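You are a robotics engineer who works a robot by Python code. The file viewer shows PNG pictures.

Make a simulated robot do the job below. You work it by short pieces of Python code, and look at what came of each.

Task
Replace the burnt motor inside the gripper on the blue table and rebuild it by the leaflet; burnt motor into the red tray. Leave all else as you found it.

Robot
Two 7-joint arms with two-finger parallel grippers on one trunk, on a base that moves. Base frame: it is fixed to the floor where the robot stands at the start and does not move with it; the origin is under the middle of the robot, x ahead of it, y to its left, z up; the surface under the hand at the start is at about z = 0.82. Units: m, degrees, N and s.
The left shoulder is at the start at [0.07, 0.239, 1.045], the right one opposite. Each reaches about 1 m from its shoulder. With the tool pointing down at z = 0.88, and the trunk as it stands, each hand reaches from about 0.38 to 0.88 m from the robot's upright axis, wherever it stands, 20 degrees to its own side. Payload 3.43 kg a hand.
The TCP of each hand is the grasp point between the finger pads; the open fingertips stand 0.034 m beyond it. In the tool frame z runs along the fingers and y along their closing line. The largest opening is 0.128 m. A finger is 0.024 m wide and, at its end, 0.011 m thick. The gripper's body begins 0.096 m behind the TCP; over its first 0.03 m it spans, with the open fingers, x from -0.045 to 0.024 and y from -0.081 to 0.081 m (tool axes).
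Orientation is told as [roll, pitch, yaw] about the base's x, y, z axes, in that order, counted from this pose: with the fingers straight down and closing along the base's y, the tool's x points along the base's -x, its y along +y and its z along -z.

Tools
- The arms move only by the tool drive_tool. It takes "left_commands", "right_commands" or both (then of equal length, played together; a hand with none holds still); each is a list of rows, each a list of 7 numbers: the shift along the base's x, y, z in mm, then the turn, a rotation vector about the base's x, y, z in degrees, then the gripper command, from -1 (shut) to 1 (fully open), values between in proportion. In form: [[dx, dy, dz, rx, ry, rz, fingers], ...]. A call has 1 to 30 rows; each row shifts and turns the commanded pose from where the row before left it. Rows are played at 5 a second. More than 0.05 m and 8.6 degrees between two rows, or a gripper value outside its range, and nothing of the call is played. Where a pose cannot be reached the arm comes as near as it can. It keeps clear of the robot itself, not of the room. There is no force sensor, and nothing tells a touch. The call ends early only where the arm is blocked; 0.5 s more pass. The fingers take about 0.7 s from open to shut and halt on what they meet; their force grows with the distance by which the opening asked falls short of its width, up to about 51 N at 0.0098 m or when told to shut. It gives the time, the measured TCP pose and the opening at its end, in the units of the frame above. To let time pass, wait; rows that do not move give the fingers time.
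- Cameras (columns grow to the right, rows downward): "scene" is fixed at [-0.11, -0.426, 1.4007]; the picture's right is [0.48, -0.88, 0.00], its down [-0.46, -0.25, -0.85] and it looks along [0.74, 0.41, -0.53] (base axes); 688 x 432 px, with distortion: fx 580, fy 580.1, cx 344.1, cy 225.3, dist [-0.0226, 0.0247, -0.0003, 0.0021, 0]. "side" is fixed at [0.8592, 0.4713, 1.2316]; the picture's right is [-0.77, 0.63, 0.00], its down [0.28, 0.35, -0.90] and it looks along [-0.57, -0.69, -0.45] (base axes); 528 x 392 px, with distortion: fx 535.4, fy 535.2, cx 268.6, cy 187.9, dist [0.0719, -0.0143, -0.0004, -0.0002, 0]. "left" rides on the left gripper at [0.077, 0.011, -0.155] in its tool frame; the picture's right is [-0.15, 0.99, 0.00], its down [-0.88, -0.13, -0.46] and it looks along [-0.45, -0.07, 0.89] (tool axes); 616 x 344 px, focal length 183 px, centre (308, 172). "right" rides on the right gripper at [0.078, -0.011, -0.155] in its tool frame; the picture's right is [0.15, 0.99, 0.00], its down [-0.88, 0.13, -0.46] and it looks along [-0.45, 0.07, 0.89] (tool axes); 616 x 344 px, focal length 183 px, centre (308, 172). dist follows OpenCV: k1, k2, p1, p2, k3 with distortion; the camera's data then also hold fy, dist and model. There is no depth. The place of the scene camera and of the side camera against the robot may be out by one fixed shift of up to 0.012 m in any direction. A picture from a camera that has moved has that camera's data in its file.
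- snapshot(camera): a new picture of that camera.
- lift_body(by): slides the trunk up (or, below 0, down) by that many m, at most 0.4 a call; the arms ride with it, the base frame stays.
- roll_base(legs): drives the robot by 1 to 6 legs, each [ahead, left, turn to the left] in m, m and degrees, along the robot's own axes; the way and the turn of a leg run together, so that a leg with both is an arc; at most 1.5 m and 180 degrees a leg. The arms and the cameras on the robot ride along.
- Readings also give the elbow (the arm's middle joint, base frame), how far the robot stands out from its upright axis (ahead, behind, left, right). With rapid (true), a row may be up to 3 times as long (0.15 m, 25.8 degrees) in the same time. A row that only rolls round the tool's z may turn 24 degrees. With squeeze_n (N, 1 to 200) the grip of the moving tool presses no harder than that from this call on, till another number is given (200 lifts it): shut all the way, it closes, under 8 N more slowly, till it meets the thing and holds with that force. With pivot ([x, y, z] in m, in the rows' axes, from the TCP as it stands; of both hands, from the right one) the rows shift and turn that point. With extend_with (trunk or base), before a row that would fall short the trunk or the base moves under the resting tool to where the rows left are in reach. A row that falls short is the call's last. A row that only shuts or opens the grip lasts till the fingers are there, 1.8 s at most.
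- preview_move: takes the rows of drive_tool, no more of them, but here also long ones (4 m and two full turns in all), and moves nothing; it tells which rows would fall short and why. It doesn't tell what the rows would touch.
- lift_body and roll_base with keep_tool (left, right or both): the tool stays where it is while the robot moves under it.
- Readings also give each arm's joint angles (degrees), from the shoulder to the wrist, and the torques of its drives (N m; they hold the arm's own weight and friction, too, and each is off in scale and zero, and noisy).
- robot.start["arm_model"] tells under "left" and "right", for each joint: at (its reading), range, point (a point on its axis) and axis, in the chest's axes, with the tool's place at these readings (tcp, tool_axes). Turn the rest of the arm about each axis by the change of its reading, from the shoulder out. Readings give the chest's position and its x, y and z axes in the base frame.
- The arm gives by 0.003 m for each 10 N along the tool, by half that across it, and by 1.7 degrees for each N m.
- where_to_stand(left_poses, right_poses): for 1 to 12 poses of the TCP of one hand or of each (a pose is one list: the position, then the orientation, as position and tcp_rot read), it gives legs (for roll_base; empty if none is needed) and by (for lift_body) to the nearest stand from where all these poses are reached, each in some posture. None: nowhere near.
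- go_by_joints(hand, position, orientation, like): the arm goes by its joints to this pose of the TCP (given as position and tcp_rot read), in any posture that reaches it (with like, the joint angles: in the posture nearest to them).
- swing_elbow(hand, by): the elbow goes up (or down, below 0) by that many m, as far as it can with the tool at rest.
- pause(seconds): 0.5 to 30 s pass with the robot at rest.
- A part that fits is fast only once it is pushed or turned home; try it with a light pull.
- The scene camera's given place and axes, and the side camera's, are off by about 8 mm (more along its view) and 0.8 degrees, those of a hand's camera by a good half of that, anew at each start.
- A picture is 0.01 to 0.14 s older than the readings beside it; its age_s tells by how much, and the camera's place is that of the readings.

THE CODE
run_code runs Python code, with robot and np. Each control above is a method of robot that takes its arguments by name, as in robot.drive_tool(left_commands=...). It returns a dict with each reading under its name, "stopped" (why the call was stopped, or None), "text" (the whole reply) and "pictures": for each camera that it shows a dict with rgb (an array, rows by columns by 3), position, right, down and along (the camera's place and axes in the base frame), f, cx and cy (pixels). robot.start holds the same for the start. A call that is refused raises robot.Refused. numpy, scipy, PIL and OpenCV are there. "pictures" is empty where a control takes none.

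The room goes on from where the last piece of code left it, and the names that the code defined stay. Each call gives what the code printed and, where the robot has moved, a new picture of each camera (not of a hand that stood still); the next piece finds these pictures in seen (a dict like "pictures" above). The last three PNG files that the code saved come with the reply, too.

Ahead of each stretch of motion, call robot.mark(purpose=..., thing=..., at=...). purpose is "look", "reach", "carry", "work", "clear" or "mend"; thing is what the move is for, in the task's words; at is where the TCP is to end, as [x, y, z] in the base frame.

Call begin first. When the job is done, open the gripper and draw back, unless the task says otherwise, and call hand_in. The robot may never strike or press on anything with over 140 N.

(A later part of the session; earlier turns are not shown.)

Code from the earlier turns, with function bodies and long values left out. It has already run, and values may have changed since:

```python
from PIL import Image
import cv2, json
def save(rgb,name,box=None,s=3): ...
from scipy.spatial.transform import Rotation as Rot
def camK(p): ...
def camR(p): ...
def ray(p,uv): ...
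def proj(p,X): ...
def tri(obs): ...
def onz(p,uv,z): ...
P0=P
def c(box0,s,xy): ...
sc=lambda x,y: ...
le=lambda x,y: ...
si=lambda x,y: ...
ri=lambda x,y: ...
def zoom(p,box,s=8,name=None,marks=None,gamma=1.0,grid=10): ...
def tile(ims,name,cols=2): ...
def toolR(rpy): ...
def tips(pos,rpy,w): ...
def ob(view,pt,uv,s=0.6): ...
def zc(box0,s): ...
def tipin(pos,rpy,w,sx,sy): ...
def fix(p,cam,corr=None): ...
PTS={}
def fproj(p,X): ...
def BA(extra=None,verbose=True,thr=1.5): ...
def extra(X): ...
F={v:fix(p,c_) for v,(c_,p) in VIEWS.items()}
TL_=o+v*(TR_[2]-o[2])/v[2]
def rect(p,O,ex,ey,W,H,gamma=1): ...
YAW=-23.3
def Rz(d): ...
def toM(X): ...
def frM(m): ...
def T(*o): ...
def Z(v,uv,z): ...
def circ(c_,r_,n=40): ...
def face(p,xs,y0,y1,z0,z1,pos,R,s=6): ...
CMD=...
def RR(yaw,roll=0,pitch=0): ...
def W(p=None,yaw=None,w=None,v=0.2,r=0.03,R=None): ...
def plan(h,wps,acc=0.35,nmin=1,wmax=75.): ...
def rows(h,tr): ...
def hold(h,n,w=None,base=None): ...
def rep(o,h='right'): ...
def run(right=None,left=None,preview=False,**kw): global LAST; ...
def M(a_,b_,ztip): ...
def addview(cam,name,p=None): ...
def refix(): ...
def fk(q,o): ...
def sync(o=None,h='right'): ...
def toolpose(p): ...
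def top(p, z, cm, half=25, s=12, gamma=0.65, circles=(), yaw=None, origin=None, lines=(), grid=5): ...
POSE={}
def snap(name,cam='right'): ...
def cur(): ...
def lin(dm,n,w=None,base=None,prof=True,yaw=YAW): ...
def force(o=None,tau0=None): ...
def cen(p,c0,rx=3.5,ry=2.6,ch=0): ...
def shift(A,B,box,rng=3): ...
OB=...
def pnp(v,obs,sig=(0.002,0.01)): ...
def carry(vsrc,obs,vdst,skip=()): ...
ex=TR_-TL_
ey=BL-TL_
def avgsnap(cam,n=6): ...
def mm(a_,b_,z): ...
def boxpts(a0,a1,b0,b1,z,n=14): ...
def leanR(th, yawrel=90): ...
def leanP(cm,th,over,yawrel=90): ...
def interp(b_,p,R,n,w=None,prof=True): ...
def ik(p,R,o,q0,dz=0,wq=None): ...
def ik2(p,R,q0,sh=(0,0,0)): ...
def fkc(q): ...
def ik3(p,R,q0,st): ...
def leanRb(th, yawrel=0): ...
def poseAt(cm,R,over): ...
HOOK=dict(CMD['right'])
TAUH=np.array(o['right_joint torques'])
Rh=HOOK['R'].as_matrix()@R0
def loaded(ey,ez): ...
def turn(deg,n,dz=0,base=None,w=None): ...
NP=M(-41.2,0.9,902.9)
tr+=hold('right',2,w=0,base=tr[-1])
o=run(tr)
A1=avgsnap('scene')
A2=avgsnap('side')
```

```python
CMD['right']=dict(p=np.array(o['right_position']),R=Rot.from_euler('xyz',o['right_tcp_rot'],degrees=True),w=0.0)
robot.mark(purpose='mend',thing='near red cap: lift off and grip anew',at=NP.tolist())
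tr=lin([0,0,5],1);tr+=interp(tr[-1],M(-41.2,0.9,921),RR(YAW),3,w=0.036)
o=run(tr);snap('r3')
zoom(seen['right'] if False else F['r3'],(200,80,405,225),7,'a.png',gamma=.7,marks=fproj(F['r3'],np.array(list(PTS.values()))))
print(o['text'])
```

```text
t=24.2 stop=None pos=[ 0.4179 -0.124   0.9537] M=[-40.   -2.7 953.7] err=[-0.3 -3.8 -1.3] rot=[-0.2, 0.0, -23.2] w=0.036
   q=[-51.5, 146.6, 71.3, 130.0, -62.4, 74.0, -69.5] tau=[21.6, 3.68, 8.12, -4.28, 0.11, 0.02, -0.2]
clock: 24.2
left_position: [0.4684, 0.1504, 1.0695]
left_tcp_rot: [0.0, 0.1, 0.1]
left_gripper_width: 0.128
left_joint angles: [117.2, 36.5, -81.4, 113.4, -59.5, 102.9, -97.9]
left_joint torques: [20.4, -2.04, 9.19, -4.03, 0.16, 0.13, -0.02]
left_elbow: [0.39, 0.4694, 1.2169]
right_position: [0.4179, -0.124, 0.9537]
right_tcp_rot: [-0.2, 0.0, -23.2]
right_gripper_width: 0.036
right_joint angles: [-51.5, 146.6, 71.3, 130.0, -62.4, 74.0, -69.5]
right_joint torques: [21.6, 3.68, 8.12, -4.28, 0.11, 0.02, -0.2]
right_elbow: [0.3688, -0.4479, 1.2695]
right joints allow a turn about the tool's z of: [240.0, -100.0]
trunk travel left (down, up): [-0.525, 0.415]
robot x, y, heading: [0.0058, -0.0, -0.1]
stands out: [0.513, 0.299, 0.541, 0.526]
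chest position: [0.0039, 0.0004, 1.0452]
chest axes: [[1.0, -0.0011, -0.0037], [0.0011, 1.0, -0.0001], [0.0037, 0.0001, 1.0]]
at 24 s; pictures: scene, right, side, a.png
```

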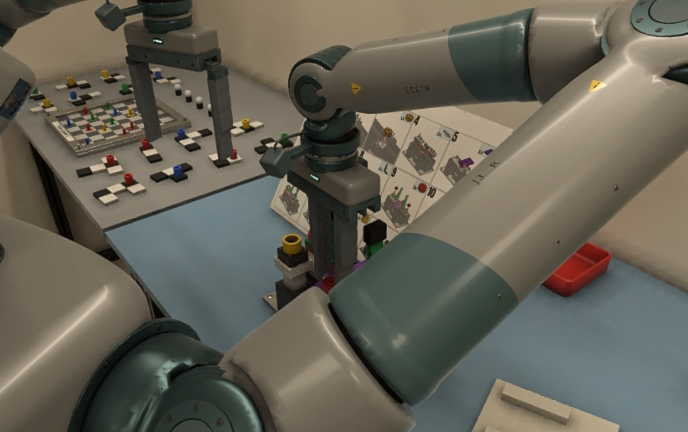

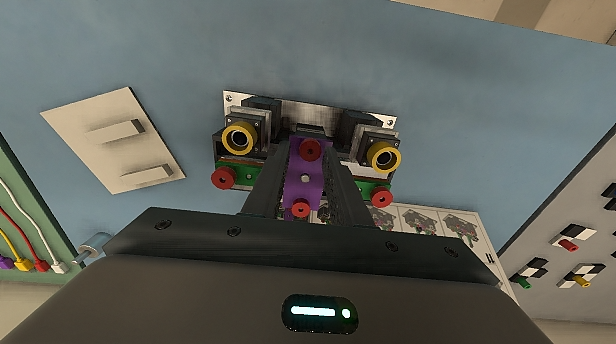

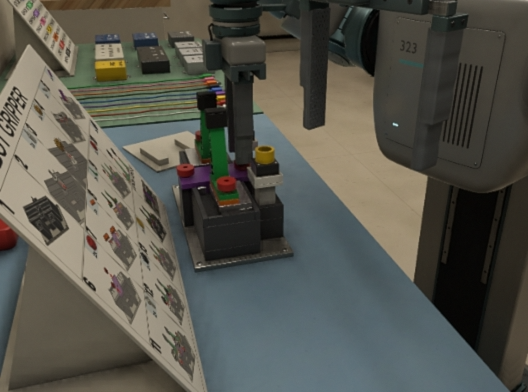

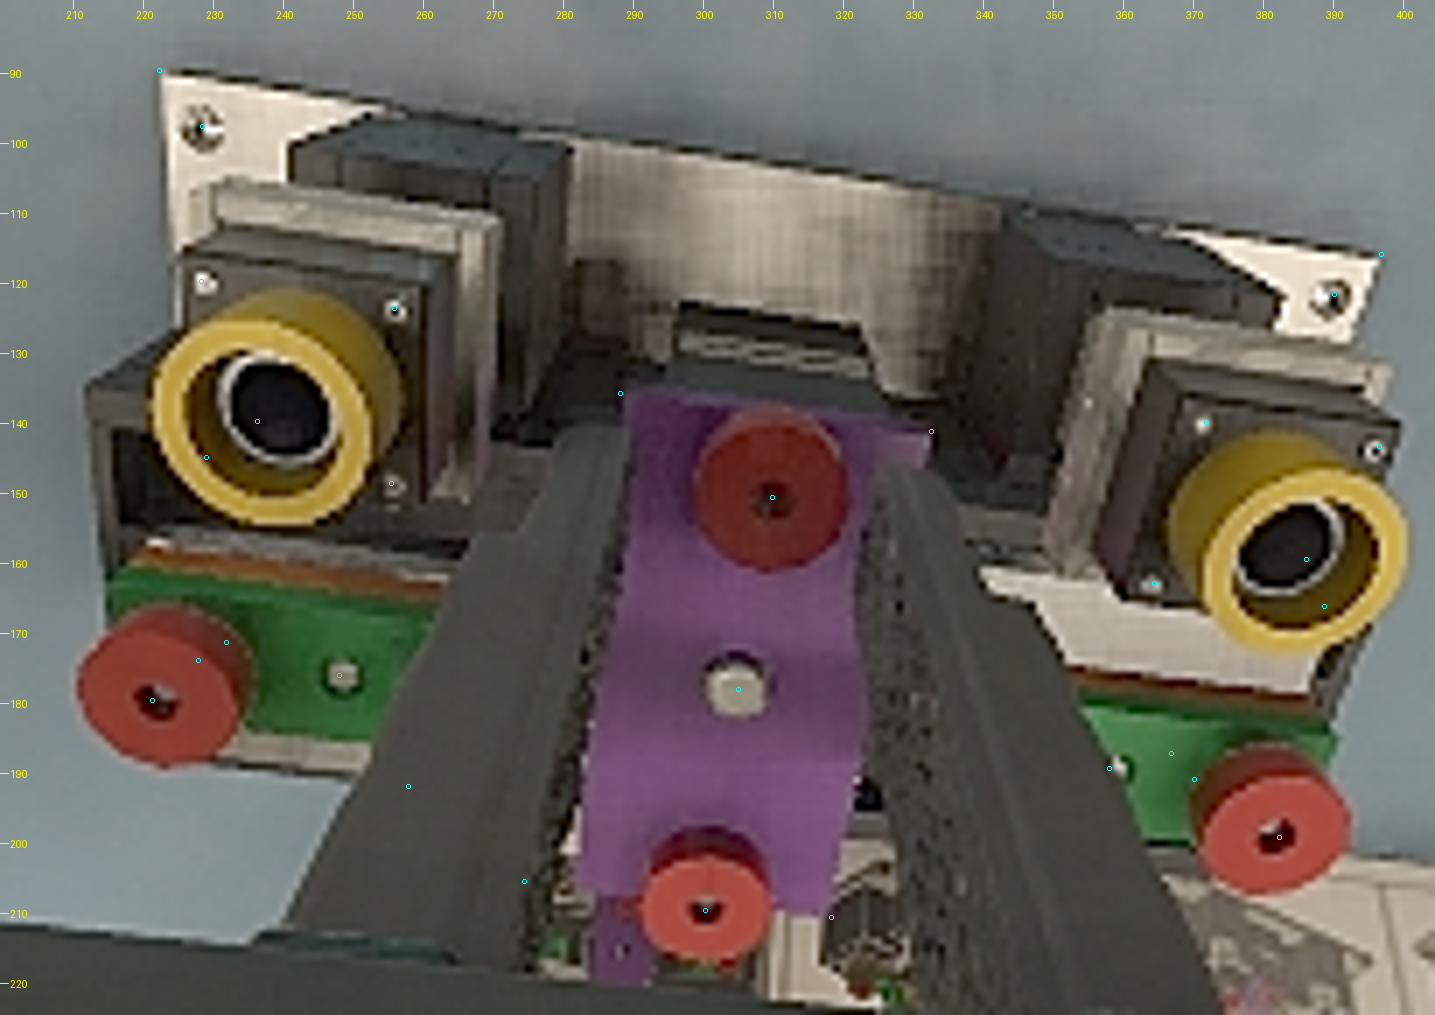

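```python
LM={'nutL':9,'nutR':9,'yelL':17,'yelR':17,'cR1':3.5,'cR3':3.5,'cR4':3.5,'cL1':3.5,'cL4':3.5,'cL2':3.5,'scNL':6,'scNR':6,'pinR':5,'pinL':5,'plNL':5,'plNR':5,'scFL':6,'scFR':6}
REF={}
for v in('r1','r2','n1_turn'): REF[v]=pnp(v,OB[v])[0]
def patch(p,X,h,s=3):
    n=int(2*h*s)|1;g=(np.arange(n)-n//2)/s/1000;A,B=np.meshgrid(g,g,indexing='ij')
    uv=fproj(p,X+np.c_[A.ravel(),B.ravel(),0*A.ravel()]).astype(np.float32).reshape(n,n,2)
    H,W_=p['rgb'].shape[:2]
    if uv[...,0].min()<1 or uv[...,1].min()<1 or uv[...,0].max()>W_-2 or uv[...,1].max()>H-2: return None
    return cv2.GaussianBlur(cv2.remap(np.asarray(p['rgb']).astype(np.float32),uv[...,0],uv[...,1],cv2.INTER_CUBIC),(0,0),1.2)
def match(p,n,rng=4,thr=0.8):
    best=None
    for v,q in REF.items():
        if n not in OB[v]: continue
        T_=patch(q,onz(q,OB[v][n],PTS[n][2]),LM[n]);I=patch(p,PTS[n],LM[n]+rng)
        if T_ is None or I is None: continue
        r_=cv2.matchTemplate(I,T_,cv2.TM_CCOEFF_NORMED);i,j=np.unravel_index(r_.argmax(),r_.shape)
        if not(0<i<r_.shape[0]-1 and 0<j<r_.shape[1]-1) or r_[i,j]<thr: continue
        di=0.5*(r_[i-1,j]-r_[i+1,j])/(r_[i-1,j]-2*r_[i,j]+r_[i+1,j]);dj=0.5*(r_[i,j-1]-r_[i,j+1])/(r_[i,j-1]-2*r_[i,j]+r_[i,j+1])
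        d=np.array([i+di-(r_.shape[0]-1)/2,j+dj-(r_.shape[1]-1)/2,0])/3000
        if best is None or r_[i,j]>best[0]: best=(r_[i,j],fproj(p,(PTS[n]+d)[None])[0])
    return best
def locate(v,verbose=True,sig=(0.002,0.004)):
    obs={}
    for n in LM:
        m=match(F[v],n)
        if m: obs[n]=m[1]
    if len(obs)<3: print('few',list(obs));return None
    q,tp,e,rms=pnp(v,obs,sig)
    obs={n:u for n,u in obs.items() if np.abs(fproj(q,PTS[n][None])[0]-u).max()<1.2}
    q,tp,e,rms=pnp(v,obs,sig);OB[v]=obs;LOC[v]=(q,tp,e)
    if verbose: print(v,'tips',(toM(tp)*1000-[0,0,34]).round(1),'rpy',e.round(2),'rms',rms.round(2),len(obs),'| minus cmd',((toM(tp)-toM(POSE[v]['p']))*1000).round(1) if v in POSE else '')
    return q,tp,e
LOC={}
for v in('n1_grip','n1_pull2','n1_turn2','n1_grip2','n1_turn3','n1_hook','r3'): locate(v)
```

```text
n1_grip tips [-41.7   0.6 904.2] rpy [ -0.26   0.05 -23.32] rms 0.21 15 | minus cmd [-1.1  0.1  1.5]
n1_pull2 tips [-41.4   0.6 906.6] rpy [ -0.25   0.48 -23.3 ] rms 0.28 15 | minus cmd [-0.7  0.1 -9.1]
n1_turn2 tips [-41.3   0.9 907.7] rpy [ 0.11  0.19 76.67] rms 0.22 3 | minus cmd [-0.6 -0.1 -1.5]
n1_grip2 tips [-41.2   1.8 902.6] rpy [-0.42  0.19 76.53] rms 0.29 4 | minus cmd [-0.5  0.8  3.6]
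n1_turn3 tips [-41.4   0.5 911.5] rpy [ -0.05   0.2  -22.62] rms 0.23 15 | minus cmd [-0.7 -0.5 -6.5]
n1_hook tips [-41.8  -5.9 907.9] rpy [ 10.73   0.22 -23.67] rms 0.27 13 | minus cmd [-0.8 -1.2  3. ]
r3 tips [-39.6  -3.5 922.2] rpy [ -0.06   0.05 -23.1 ] rms 0.16 15 | minus cmd [ 1.6 -4.4  1.2]
at 24 s; pictures: none, as the robot has not moved
```

```python
def vsync(v):
    CMD['right']['p']=LOC[v][1].copy()
vsync('r3')
NP=M(-41.6,0.7,903.8)
tr=turn(-222,12);b0=CMD['right']['p'].copy()
for k,q in enumerate(tr):
    t1=min(1,(k+1)/4);t2=np.clip((k-2)/8,0,1);q['p']=np.r_[b0[:2]+(NP[:2]-b0[:2])*t1,b0[2]+(NP[2]-b0[2])*t2]
tr+=hold('right',1,base=tr[-1]);tr+=hold('right',2,w=0,base=tr[-1])
o=run(tr);TAU1=np.array(o['right_joint torques']);snap('n1_g3');A1=avgsnap('scene');A2=avgsnap('side')
robot.mark(purpose='work',thing='near red cap: unscrew it',at=(NP+[0,0,0.003]).tolist())
if not o['stopped'] and 0.022<o['right_gripper_width']<0.027:
    tr=turn(315,16);
    for k,q in enumerate(tr): q['p']=q['p']+[0,0,0.003*min(1,(k+1)/3)]
    o=run(tr);print(force());snap('n1_t4');B1=avgsnap('scene');B2=avgsnap('side')
    tile([zoom(F['n1_g3'],(288,138,324,174),16,gamma=.6,grid=5),zoom(F['n1_t4'],(288,138,324,174),16,gamma=.6,grid=5),zoom(B1,(316,268,346,298),18,gamma=.6,grid=5),zoom(B2,(227,148,257,178),18,gamma=.6,grid=5)],'a.png')
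```

```text
Traceback (most recent call last):
  File "code40", line 10, in <module>
    o=run(tr);TAU1=np.array(o['right_joint torques']);snap('n1_g3');A1=avgsnap('scene');A2=avgsnap('side')
  File "code10", line 51, in run
    o=robot.drive_tool(**{h+'_commands':rows(h,tr[i:i+30]) for h,tr in T_.items()},**kw)
Refused: row 4 steps farther than a row can; nothing moved
at 24 s; pictures: scene, side
```

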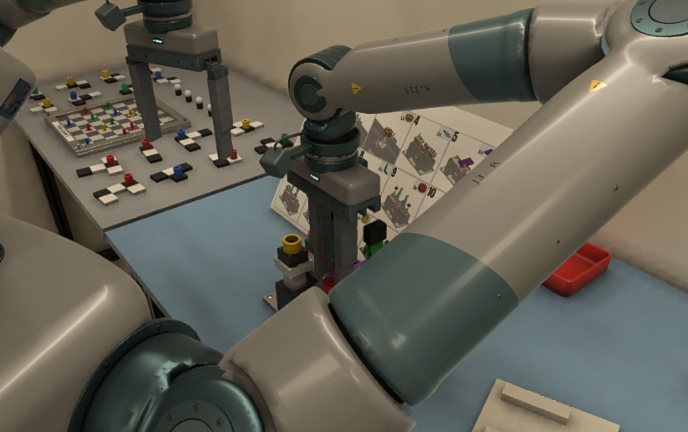

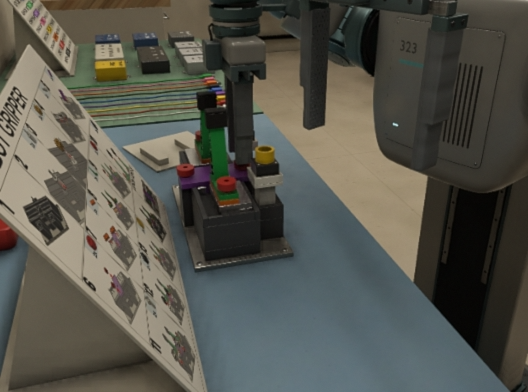

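```python
robot.mark(purpose='mend',thing='near red cap: grip anew to unscrew it',at=NP.tolist())
tr=interp(CMD['right'],M(-41.6,0.7,916),RR(YAW-8),1)+[];tr+=interp(tr[-1],NP,RR(YAW-24),2,prof=False);tr+=turn(-198,10,base=tr[-1])
tr+=hold('right',2,w=0,base=tr[-1])
o=run(tr);TAU1=np.array(o['right_joint torques']);snap('n1_g3');A1=avgsnap('scene');A2=avgsnap('side')
robot.mark(purpose='work',thing='near red cap: unscrew it',at=(NP+[0,0,0.003]).tolist())
if not o['stopped'] and 0.022<o['right_gripper_width']<0.027:
    tr=turn(315,16);
    for k,q in enumerate(tr): q['p']=q['p']+[0,0,0.003*min(1,(k+1)/4)]
    o=run(tr);print(force());snap('n1_t4');B1=avgsnap('scene');B2=avgsnap('side')
    tile([zoom(F['n1_g3'],(288,138,324,174),16,gamma=.6,grid=5),zoom(F['n1_t4'],(288,138,324,174),16,gamma=.6,grid=5),zoom(B1,(316,268,346,298),18,gamma=.6,grid=5),zoom(B2,(227,148,257,178),18,gamma=.6,grid=5)],'a.png')
```

```text
t=27.8 stop=None pos=[ 0.4179 -0.1196  0.9365] M=[-41.7   1.3 936.5] err=[ 0.1  0.6 -1.3] rot=[0.0, -0.2, 114.7] w=0.0245
   q=[-56.2, 146.6, 74.1, 131.0, -66.2, 75.0, 155.8] tau=[21.31, 3.61, 7.95, -2.7, 0.63, -0.25, -0.24]
t=31.6 stop=None pos=[ 0.4171 -0.1198  0.9369] M=[-42.4   0.8 936.9] err=[-0.7  0.4 -3.9] rot=[0.0, -0.4, 69.8] w=0.0245
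   q=[-58.7, 145.8, 77.4, 131.2, -67.1, 77.5, -158.1] tau=[22.42, 1.86, 8.92, -2.09, 1.17, 0.76, -0.28]
[-4.4 -6.2  4.3]
at 32 s; pictures: scene, right, side, a.png
```

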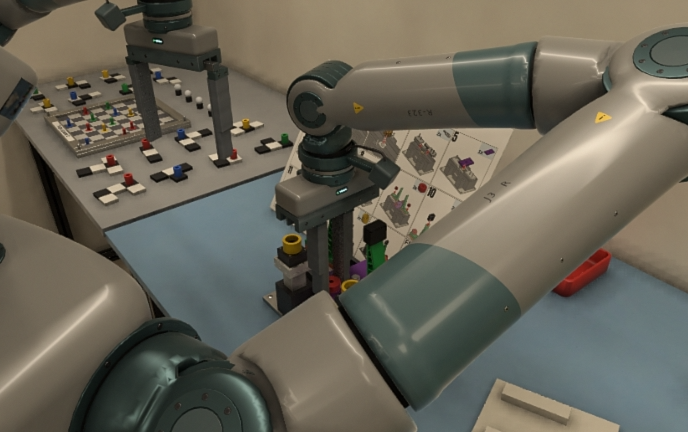

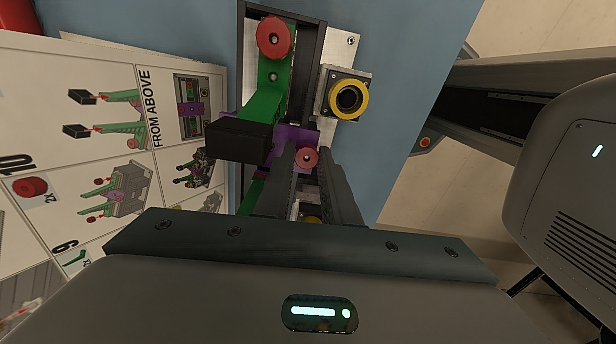

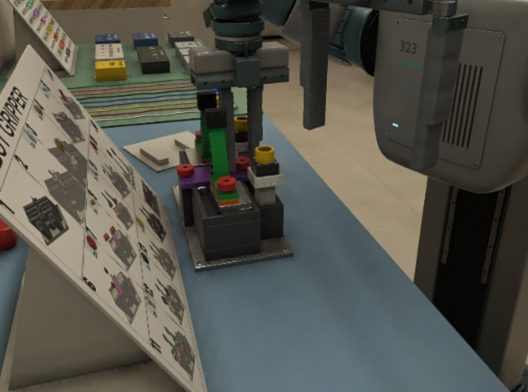

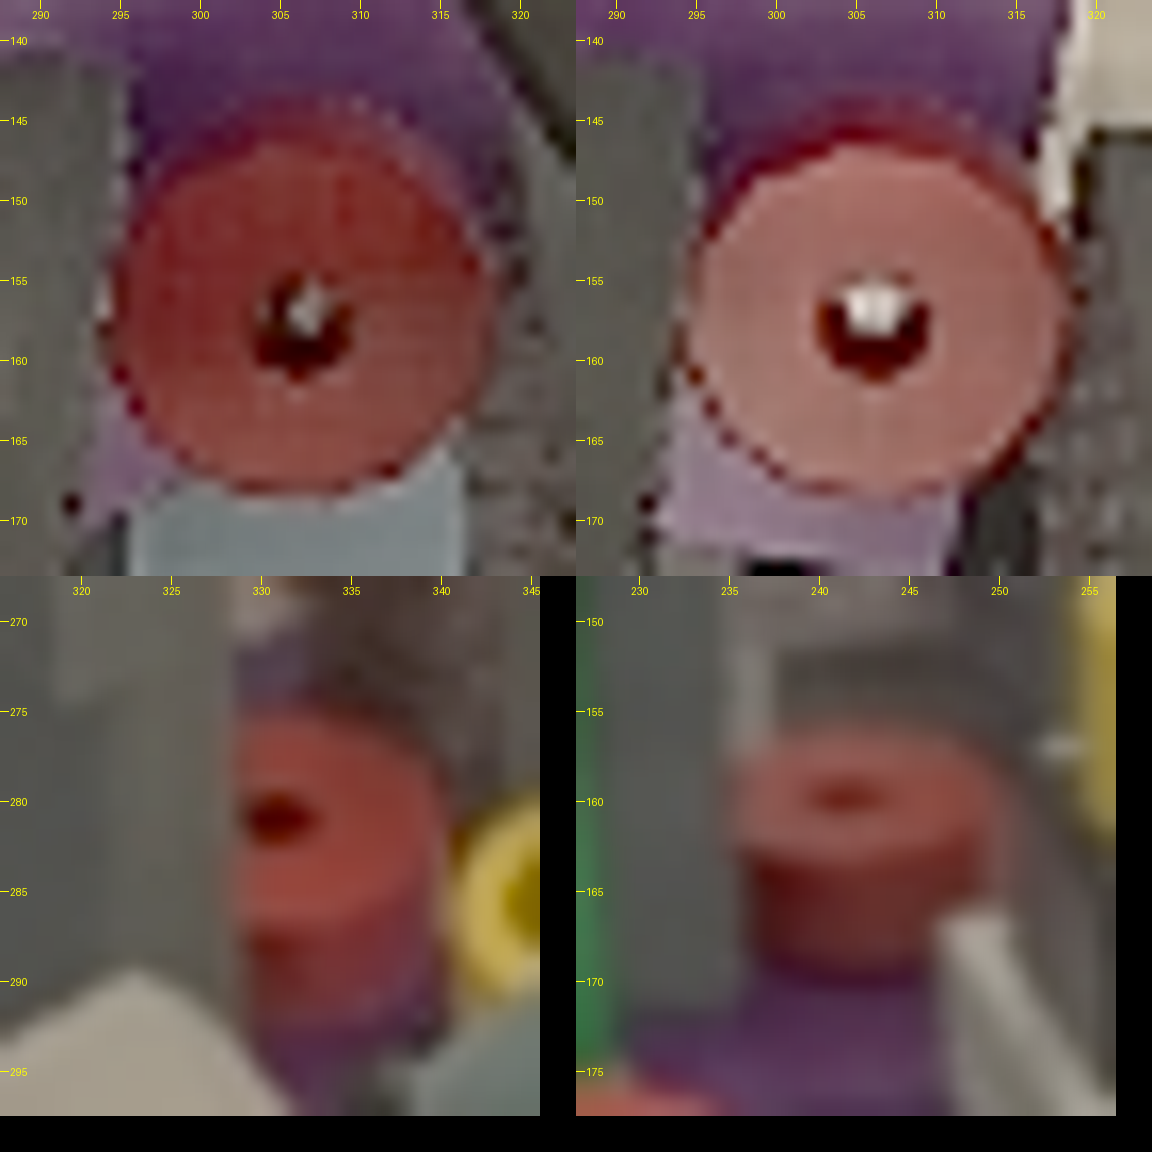

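```python
for nm,ps,xs,ys in(('scene',(P0['scene'],A1,B1),slice(330,334),slice(272,297)),('side',(P0['side'],A2,B2),slice(240,244),slice(152,175))):
    print(nm,ys)
    for p in ps: print(np.asarray(p['rgb'])[ys,xs,0].mean(1).round().astype(int))
print([cen(p,(331,281.3)) for p in(P0['scene'],A1,B1)],[cen(p,(241.6,160),2.8,1.8) for p in(P0['side'],A2,B2)])
print(fproj(F['scene0'],np.array([PTS['nutN'],PTS['nutN']+[0,0,.001]])),fproj(F['side0'],np.array([PTS['nutN'],PTS['nutN']+[0,0,.001]])))
rect(F['n1_g3'],TL_,ex,ey,1400,1050,0.85).save('a.png');Image.fromarray(F['n1_g3']['rgb']).resize((1232,688),Image.LANCZOS).save('b.png')
```

```text
scene slice(272, 297, None)
[ 38  42  52  82 110 135 142 142 122  80  80 127 144 147 144 128  94  82  79  77  71  58  46  47  52]
[46 46 48 48 41 39 40 40 43 43 44 44 45 46 47 48 49 49 49 49 48 46 47 46 47]
[ 36  38  39  54  79  90  92  88  61  44  62  93 103 104 102  78  59  57  56  55  52  42  40  45  63]
side slice(152, 175, None)
[ 40  32  38  44  62 100 122 115  84 103 132 129  81  52  47  47  48  42  32  38  46  54  59]
[40 40 41 41 41 40 40 40 42 43 44 44 44 43 42 40 39 38 37 38 38 36 34]
[33 32 38 46 66 90 98 78 66 86 94 80 60 53 52 50 46 36 27 34 38 41 44]
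[array([330.86, 281.46]), array([332.82, 280.88]), array([330.91, 281.02])] [array([241.7 , 160.22]), array([241.52, 159.97]), array([241.59, 159.79])]
[[330.7492 281.4321]
 [330.7338 280.8466]] [[241.5119 160.1878]
 [241.4907 159.5681]]
at 32 s; pictures: a.png, b.png
```

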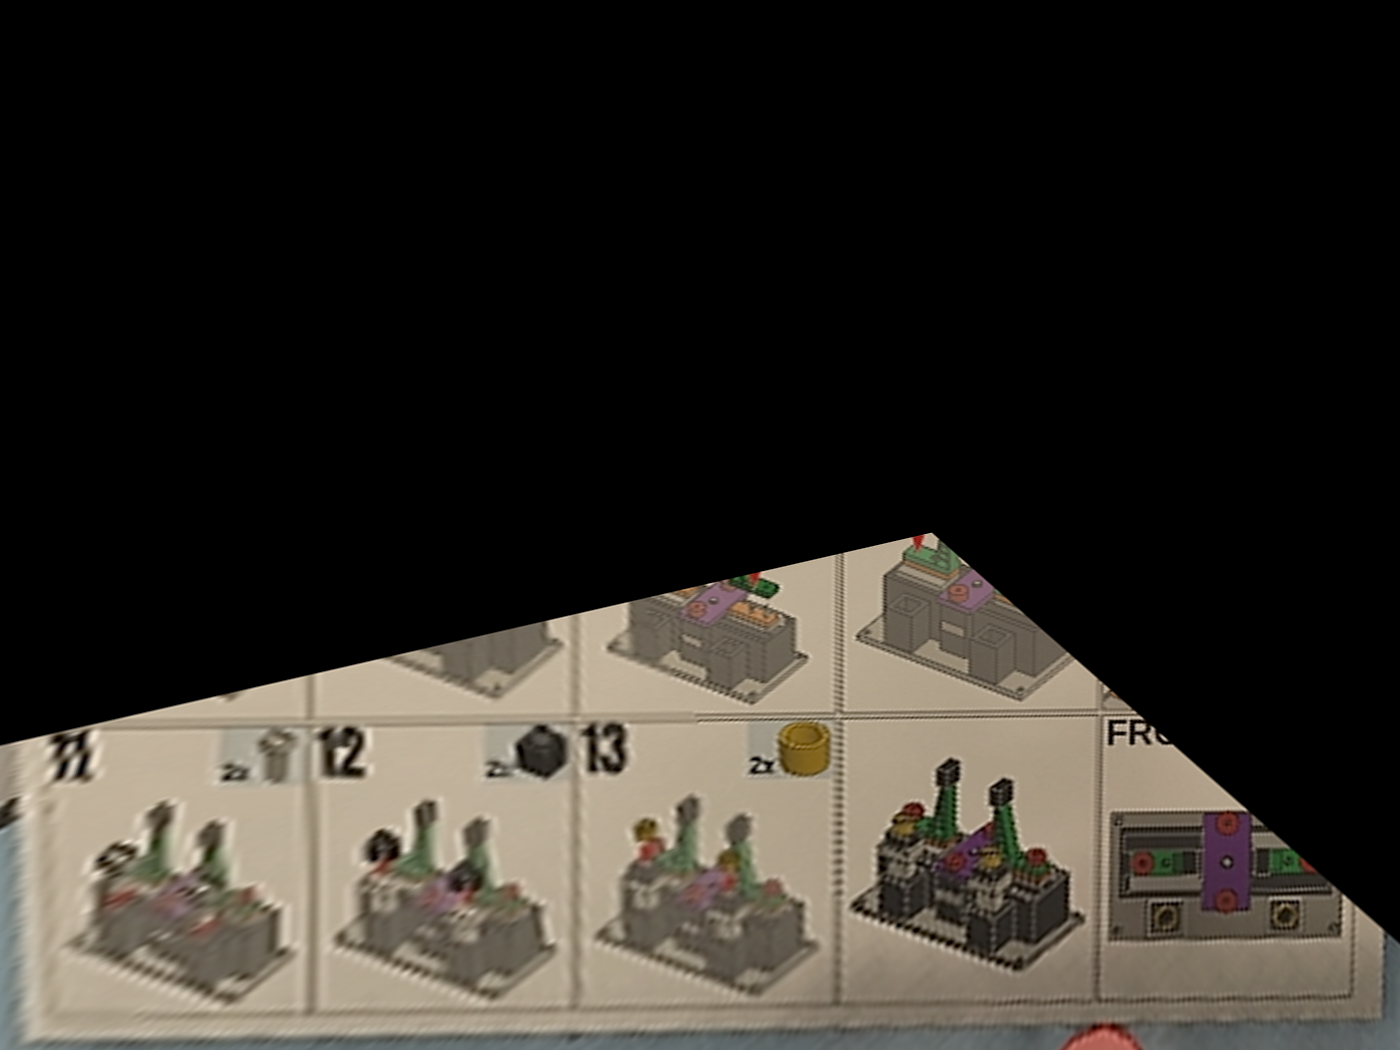

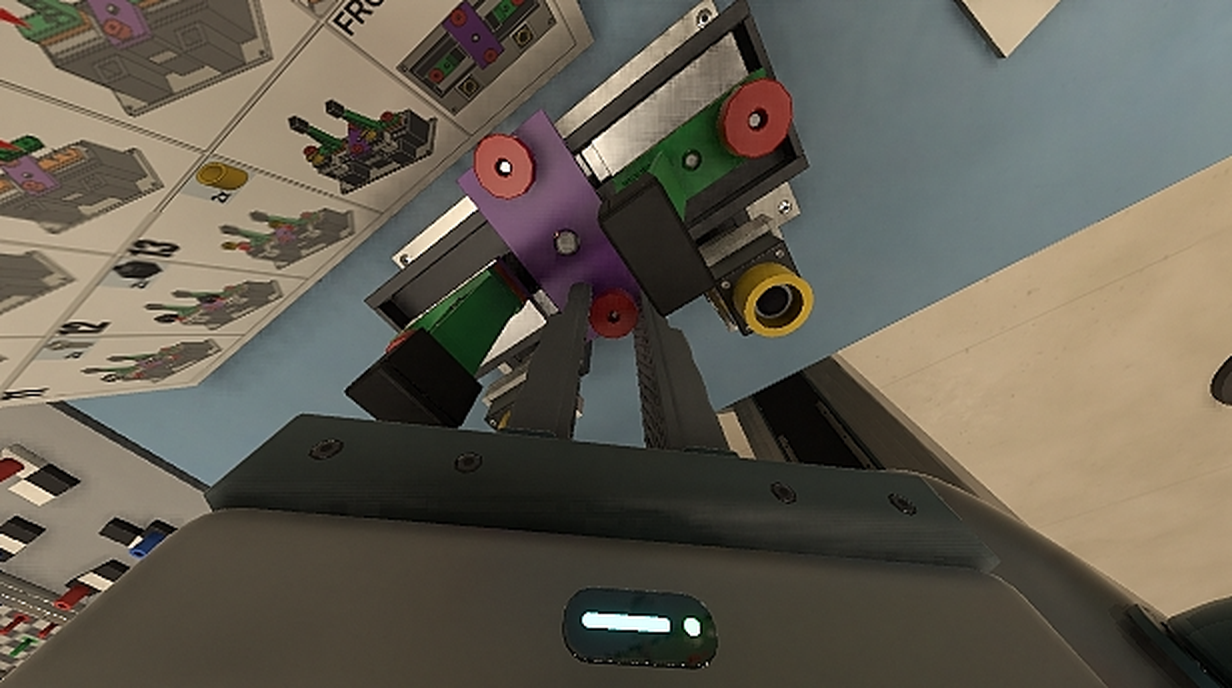

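```python
def roll(deg,dz=0,base=None,w=None,dxy=(0,0)):
    b_=base or CMD['right'];n=int(np.ceil(abs(deg)/23.8))+1
    sp=np.ones(n);sp[0]=sp[-1]=0.5;ts=np.cumsum(sp)/sp.sum()
    return [dict(p=b_['p']+Rz(YAW)@np.array([dxy[0],dxy[1],dz])/1000*t,R=Rot.from_euler('z',deg*t,degrees=True)*b_['R'],w=b_['w'] if w is None else w) for t in ts]
def riseN(guess):
    sd_=avgsnap('side',3);sc_=avgsnap('scene',3)
    c1=cen(sd_,(241.6,160.2-0.62*guess),2.8,1.8);c2=cen(sc_,(330.9,281.46-0.586*guess))
    return round((160.22-c1[1])/0.62,2),round((281.46-c2[1])/0.586,2),sd_,sc_
robot.mark(purpose='work',thing='near red thumb nut: unscrew it',at=(NP+[0,0,0.006]).tolist())
TURNED=315;ims=[]
for k in range(2):
    tr=(turn(6,1) if k==0 else [])
    if k==0: TURNED+=6
    tr+=hold('right',1,w=0.034,base=tr[-1] if tr else None);tr+=roll(-330,dz=-2.6,base=tr[-1]);tr+=hold('right',1,w=0,base=tr[-1])
    o=run(tr)
    if o['stopped'] or not 0.022<o['right_gripper_width']<0.027: break
    o=run(roll(330,dz=3.33));TURNED+=330
    r1_,r2_,sd_,sc_=riseN(TURNED/360*0.8);print('turned',TURNED,'rise',r1_,r2_,force(),cur())
    ims+=[zoom(sc_,(316,263,346,298),14,gamma=.6,grid=5),zoom(sd_,(227,143,257,178),14,gamma=.6,grid=5)]
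    if o['stopped'] or r1_>TURNED/360*0.8+1.0 or (o['right_position'][2]-CMD['right']['p'][2])>-0.0012: break
tile(ims,'a.png')
```

```text
t=36.1 stop=None pos=[ 0.417  -0.1194  0.9363] M=[-42.6   1.1 936.3] err=[-0.8  0.8 -1.9] rot=[-0.2, -0.2, 105.5] w=0.0239
   q=[-56.2, 146.5, 74.3, 131.1, -66.3, 75.1, 165.1] tau=[21.13, 2.95, 7.4, -2.77, 0.7, 0.48, -0.28]
t=39.9 stop=None pos=[ 0.4179 -0.1193  0.9381] M=[-41.8   1.6 938.1] err=[ 0.1  0.9 -3.4] rot=[0.0, -0.3, 75.9] w=0.0226
   q=[-62.0, 145.4, 81.2, 131.2, -68.1, 80.6, -162.9] tau=[24.06, 3.09, 9.13, -2.14, 1.63, 0.27, -0.27]
turned 651 rise 1.55 1.43 [-6.8 -5.3  7.1] [-41.6    0.7  907.53]
t=44.0 stop=None pos=[ 0.4182 -0.1208  0.9364] M=[-41.    0.3 936.4] err=[ 0.4 -0.6 -2.5] rot=[-0.3, -0.2, 105.5] w=0.0239
   q=[-56.5, 146.5, 74.3, 131.2, -66.6, 75.1, 165.3] tau=[20.97, 2.56, 7.06, -2.6, 0.63, 0.26, -0.23]
t=47.8 stop=None pos=[ 0.4177 -0.1199  0.9363] M=[-41.8   1.  936.3] err=[-0.1  0.3 -6. ] rot=[0.0, 0.0, 75.6] w=0.0227
   q=[-61.7, 145.6, 80.9, 131.0, -67.8, 80.7, -162.9] tau=[24.77, 3.26, 10.07, -3.47, 0.51, -0.38, -0.29]
turned 981 rise 2.68 2.37 [-3.9 -0.8  7.5] [-41.6    0.7  908.26]
at 48 s; pictures: scene, right, side, a.png
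```

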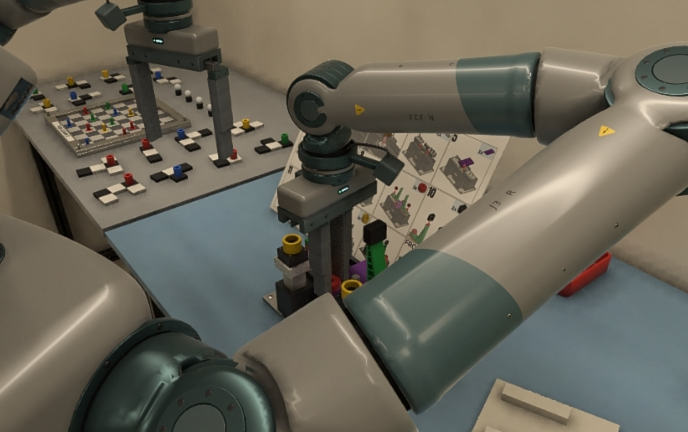

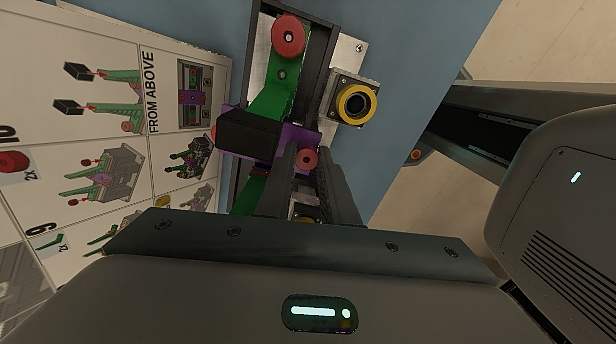

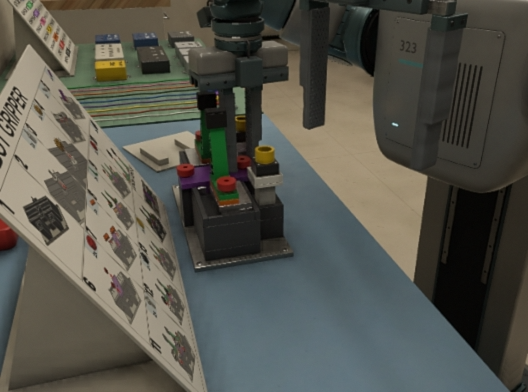

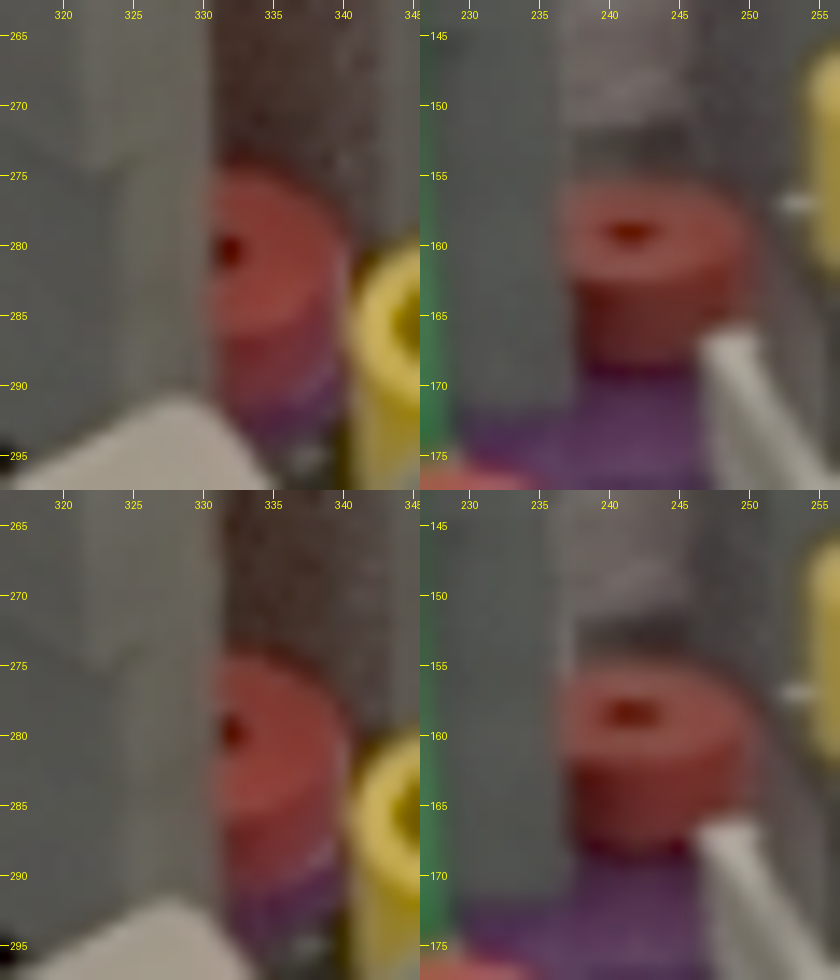

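```python
ims=[]
for k in range(3):
    tr=hold('right',1,w=0.034);tr+=roll(-330,dz=-2.1,base=tr[-1]);tr+=hold('right',1,w=0,base=tr[-1])
    o=run(tr)
    if o['stopped'] or not 0.021<o['right_gripper_width']<0.027: break
    t0=np.array(o['right_joint torques'])
    o=run(roll(330,dz=3.1));TURNED+=330
    r1_,r2_,sd_,sc_=riseN(TURNED/360*0.95);print('turned',TURNED,'rise',r1_,r2_,force(),cur());snap('n1_s%d'%TURNED)
    ims+=[zoom(sc_,(316,263,346,298),14,gamma=.6,grid=5),zoom(sd_,(227,143,257,178),14,gamma=.6,grid=5),zoom(F['n1_s%d'%TURNED],(291,140,321,175),14,gamma=.6,grid=5)]
    if o['stopped'] or r1_>TURNED/360*1.0+0.8 or force()[2]<3: break
tile(ims,'a.png',3)
```

```text
t=52.2 stop=None pos=[ 0.4182 -0.1178  0.9376] M=[-42.2   3.1 937.6] err=[ 0.4  2.4 -2.6] rot=[0.0, -0.4, 105.5] w=0.0241
   q=[-56.2, 146.5, 74.4, 130.9, -66.0, 75.2, 164.7] tau=[22.05, 2.3, 7.69, -2.85, 0.19, 0.36, -0.27]
t=56.0 stop=None pos=[ 0.4178 -0.1191  0.9393] M=[-42.    1.7 939.3] err=[ 0.   1.1 -4. ] rot=[-0.1, -0.3, 75.9] w=0.024
   q=[-61.8, 145.5, 81.7, 131.0, -67.7, 81.0, -162.9] tau=[24.12, 2.97, 9.07, -2.04, 1.41, 0.46, -0.26]
turned 1311 rise 3.6 3.48 [-5.8 -5.7  6.8] [-41.6    0.7  909.26]
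t=60.3 stop=None pos=[ 0.4182 -0.1196  0.9393] M=[-41.4   1.4 939.3] err=[ 0.4  0.6 -1.9] rot=[-0.2, -0.1, 106.0] w=0.024
   q=[-56.3, 146.5, 74.6, 131.0, -66.2, 75.4, 164.8] tau=[21.73, 2.52, 7.58, -2.45, 0.56, 0.38, -0.18]
t=64.1 stop=None pos=[ 0.4188 -0.1192  0.9411] M=[-41.1   2.  941.1] err=[ 1.   1.  -3.2] rot=[-0.2, -0.3, 76.0] w=0.024
   q=[-62.2, 145.5, 82.2, 130.9, -67.8, 81.4, -162.8] tau=[22.25, 3.3, 7.7, -2.57, 0.87, 0.04, -0.23]
turned 1641 rise 5.89 5.19 [-4.3 -3.   0.9] [-41.6    0.7  910.26]
at 64 s; pictures: scene, right, side, a.png
```

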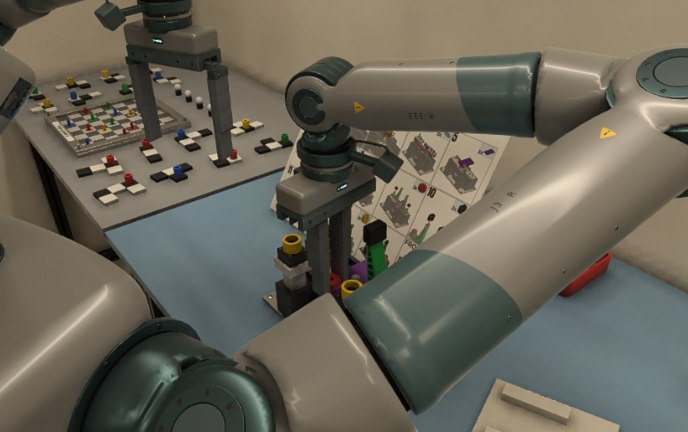

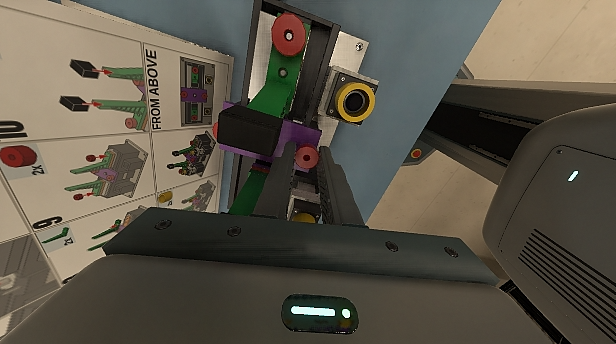

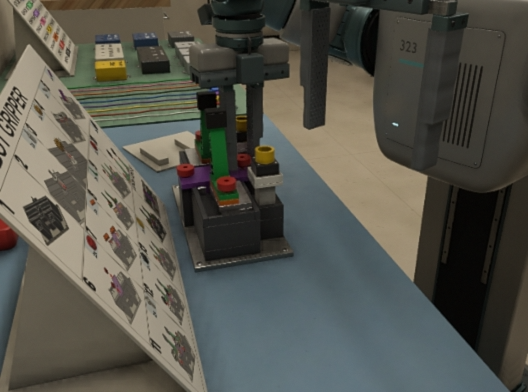

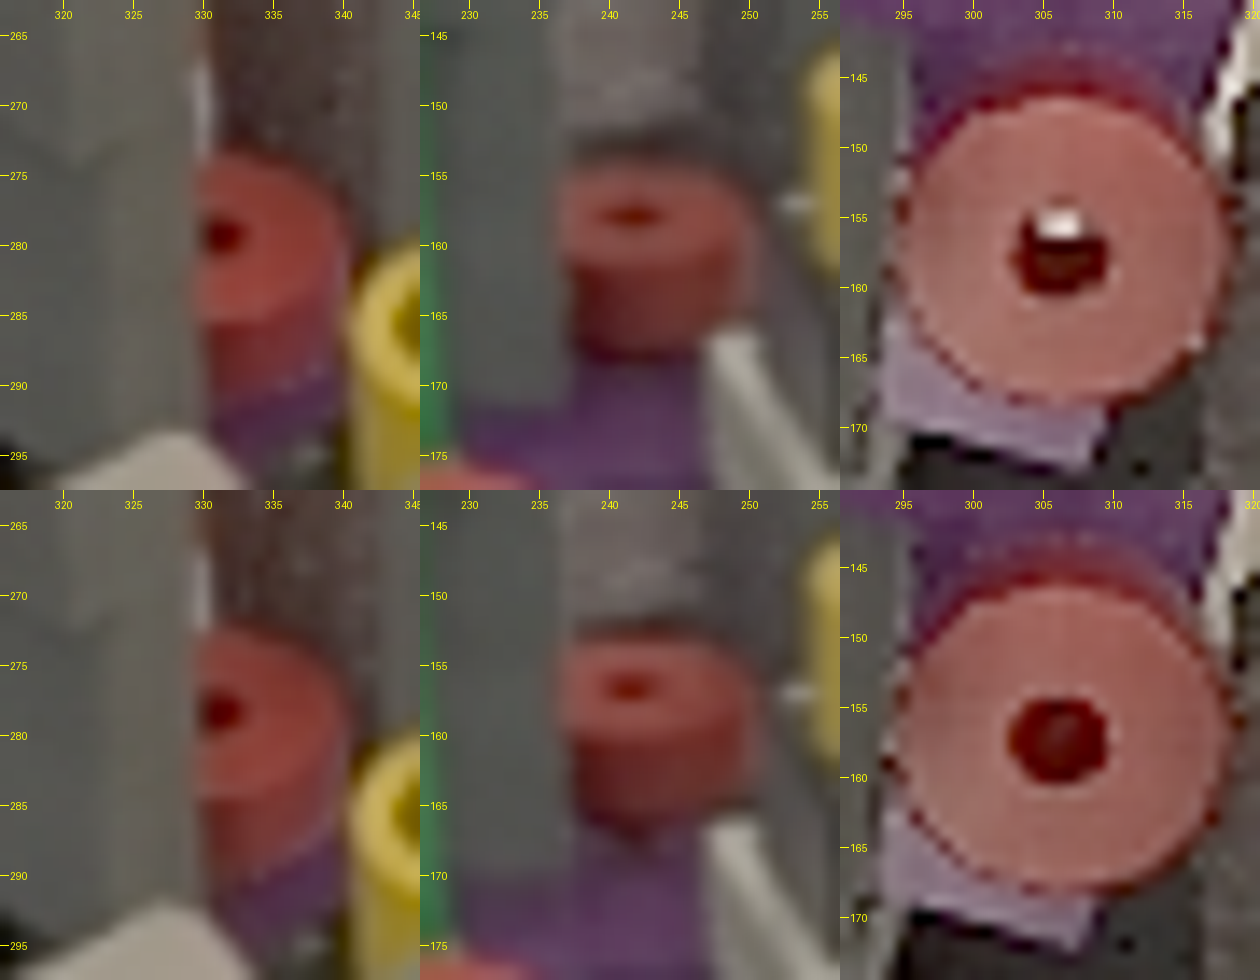

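```python
snap('n1_free');locate('n1_free')
robot.mark(purpose='carry',thing='near red thumb nut: to the mat',at=[0.33,-0.475,0.862])
o=run(lin([0,0,22],3));print(force());snap('n1_up');locate('n1_up')
sd_=avgsnap('side',4);sc_=avgsnap('scene',4)
tile([zoom(sc_,(311,250,351,300),14,gamma=.6,grid=5),zoom(sd_,(222,128,262,178),14,gamma=.6,grid=5),zoom(F['n1_up'],(286,128,326,178),14,gamma=.6,grid=5)],'a.png',3)
```

```text
n1_free tips [-41.8   2.1 908.3] rpy [-0.2  -0.25 75.91] rms 0.23 4 | minus cmd [-0.2  1.4 -2. ]
t=65.2 stop=None pos=[ 0.4176 -0.1204  0.9617] M=[-41.7   0.5 961.7] err=[-0.2 -0.2 -4.6] rot=[0.0, -0.2, 75.6] w=0.024
   q=[-57.2, 145.6, 79.7, 129.4, -63.7, 80.2, -165.4] tau=[22.1, 2.6, 8.36, -3.62, 0.08, 0.05, -0.19]
[-1.3 -1.5  0.8]
n1_up tips [-41.3   1.  929.9] rpy [ 0.06 -0.21 75.82] rms 0.31 5 | minus cmd [ 0.3  0.3 -2.4]
at 65 s; pictures: scene, right, side, a.png
```

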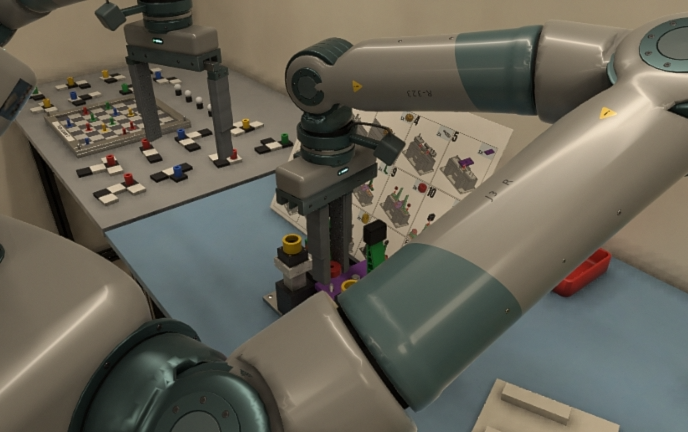

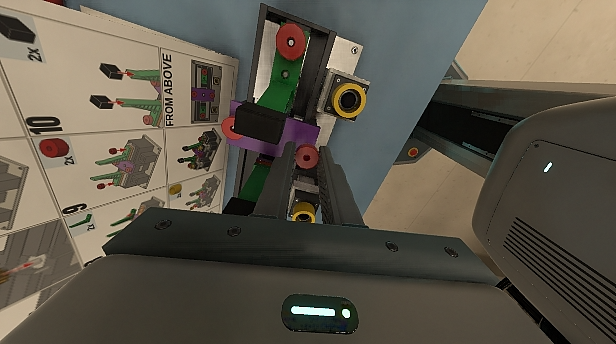

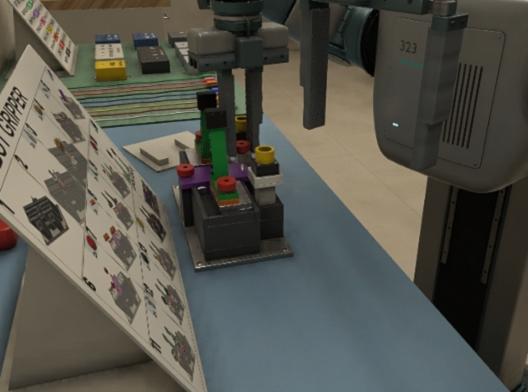

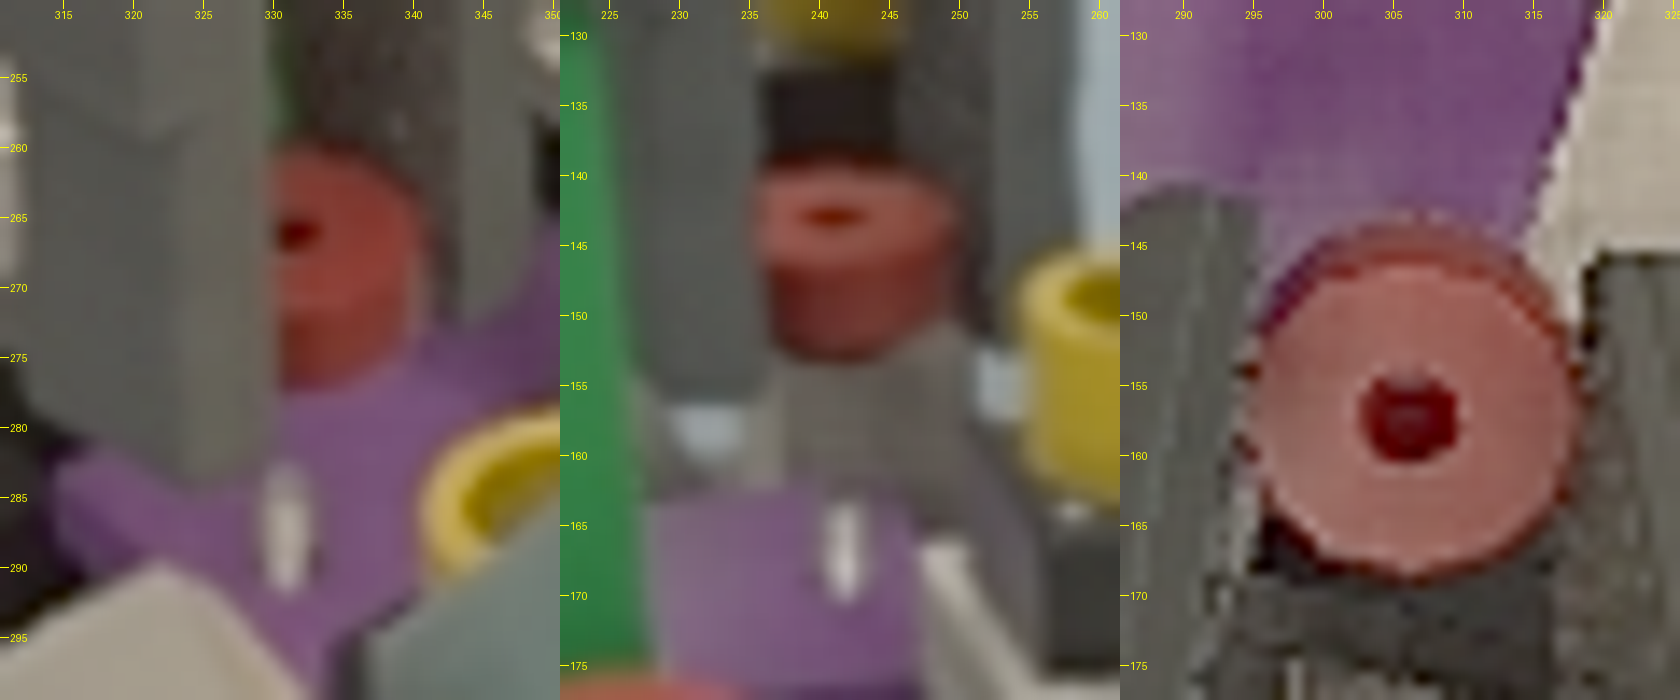

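```python
N1=np.array([0.325,-0.479]);YM=-10
tr=plan('right',[W(M(-44,0,1035),yaw=60,r=0.05),W([0.36,-0.36,1.04],r=0.08,v=0.24),W([N1[0],N1[1],0.97],yaw=YM,r=0.05,v=0.24),W([N1[0],N1[1],0.876],yaw=YM,v=0.16)])
print(len(tr),run(tr,preview=True))
for q in tr: print((toM(q['p'])*1000-[0,0,34]).round(0),q['R'].as_euler('xyz',degrees=True).round(1)[2])
```

```text
17 every row is in reach
[-42.   1. 939.] 74.7
[-42.   1. 960.] 71.5
[-43.  -0. 993.] 66.3
[ -42.  -11. 1020.] 60.3
[ -37.  -41. 1030.] 52.5
[ -29.  -85. 1025.] 44.4
[ -20. -129. 1020.] 36.3
[ -12. -173. 1014.] 28.2
[  -5. -216. 1006.] 20.1
[   2. -258.  993.] 12.1
[   7. -298.  974.] 4.0
[  12. -336.  951.] -4.1
[  14. -356.  926.] -10.0
[  15. -365.  900.] -10.0
[  15. -366.  869.] -10.0
[  15. -366.  849.] -10.0
[  15. -366.  842.] -10.0
at 65 s; pictures: scene, side
```

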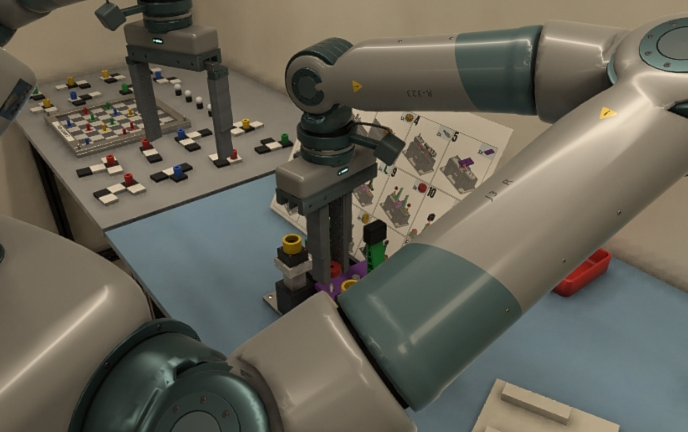

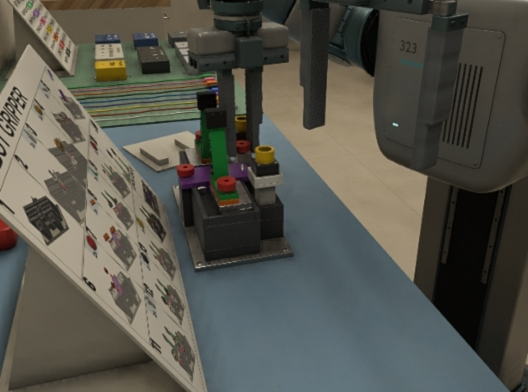

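```python
o=run(tr);snap('m1');TAUM=np.array(o['right_joint torques'])
zoom(F['m1'],(170,20,500,230),4,'a.png',gamma=.8,marks=fproj(F['m1'],np.array(list(PTS.values()))))
```

```text
t=69.4 stop=None pos=[ 0.3245 -0.4796  0.8693] M=[  14.9 -366.3  869.3] err=[-0.5 -0.6 -6.7] rot=[-0.1, 0.0, -10.1] w=0.024
   q=[-41.3, 81.9, 58.7, 136.8, -81.8, 106.1, -128.4] tau=[7.11, 16.68, 8.21, -1.31, 0.07, 0.03, -0.22]
at 69 s; pictures: scene, right, side, a.png
```

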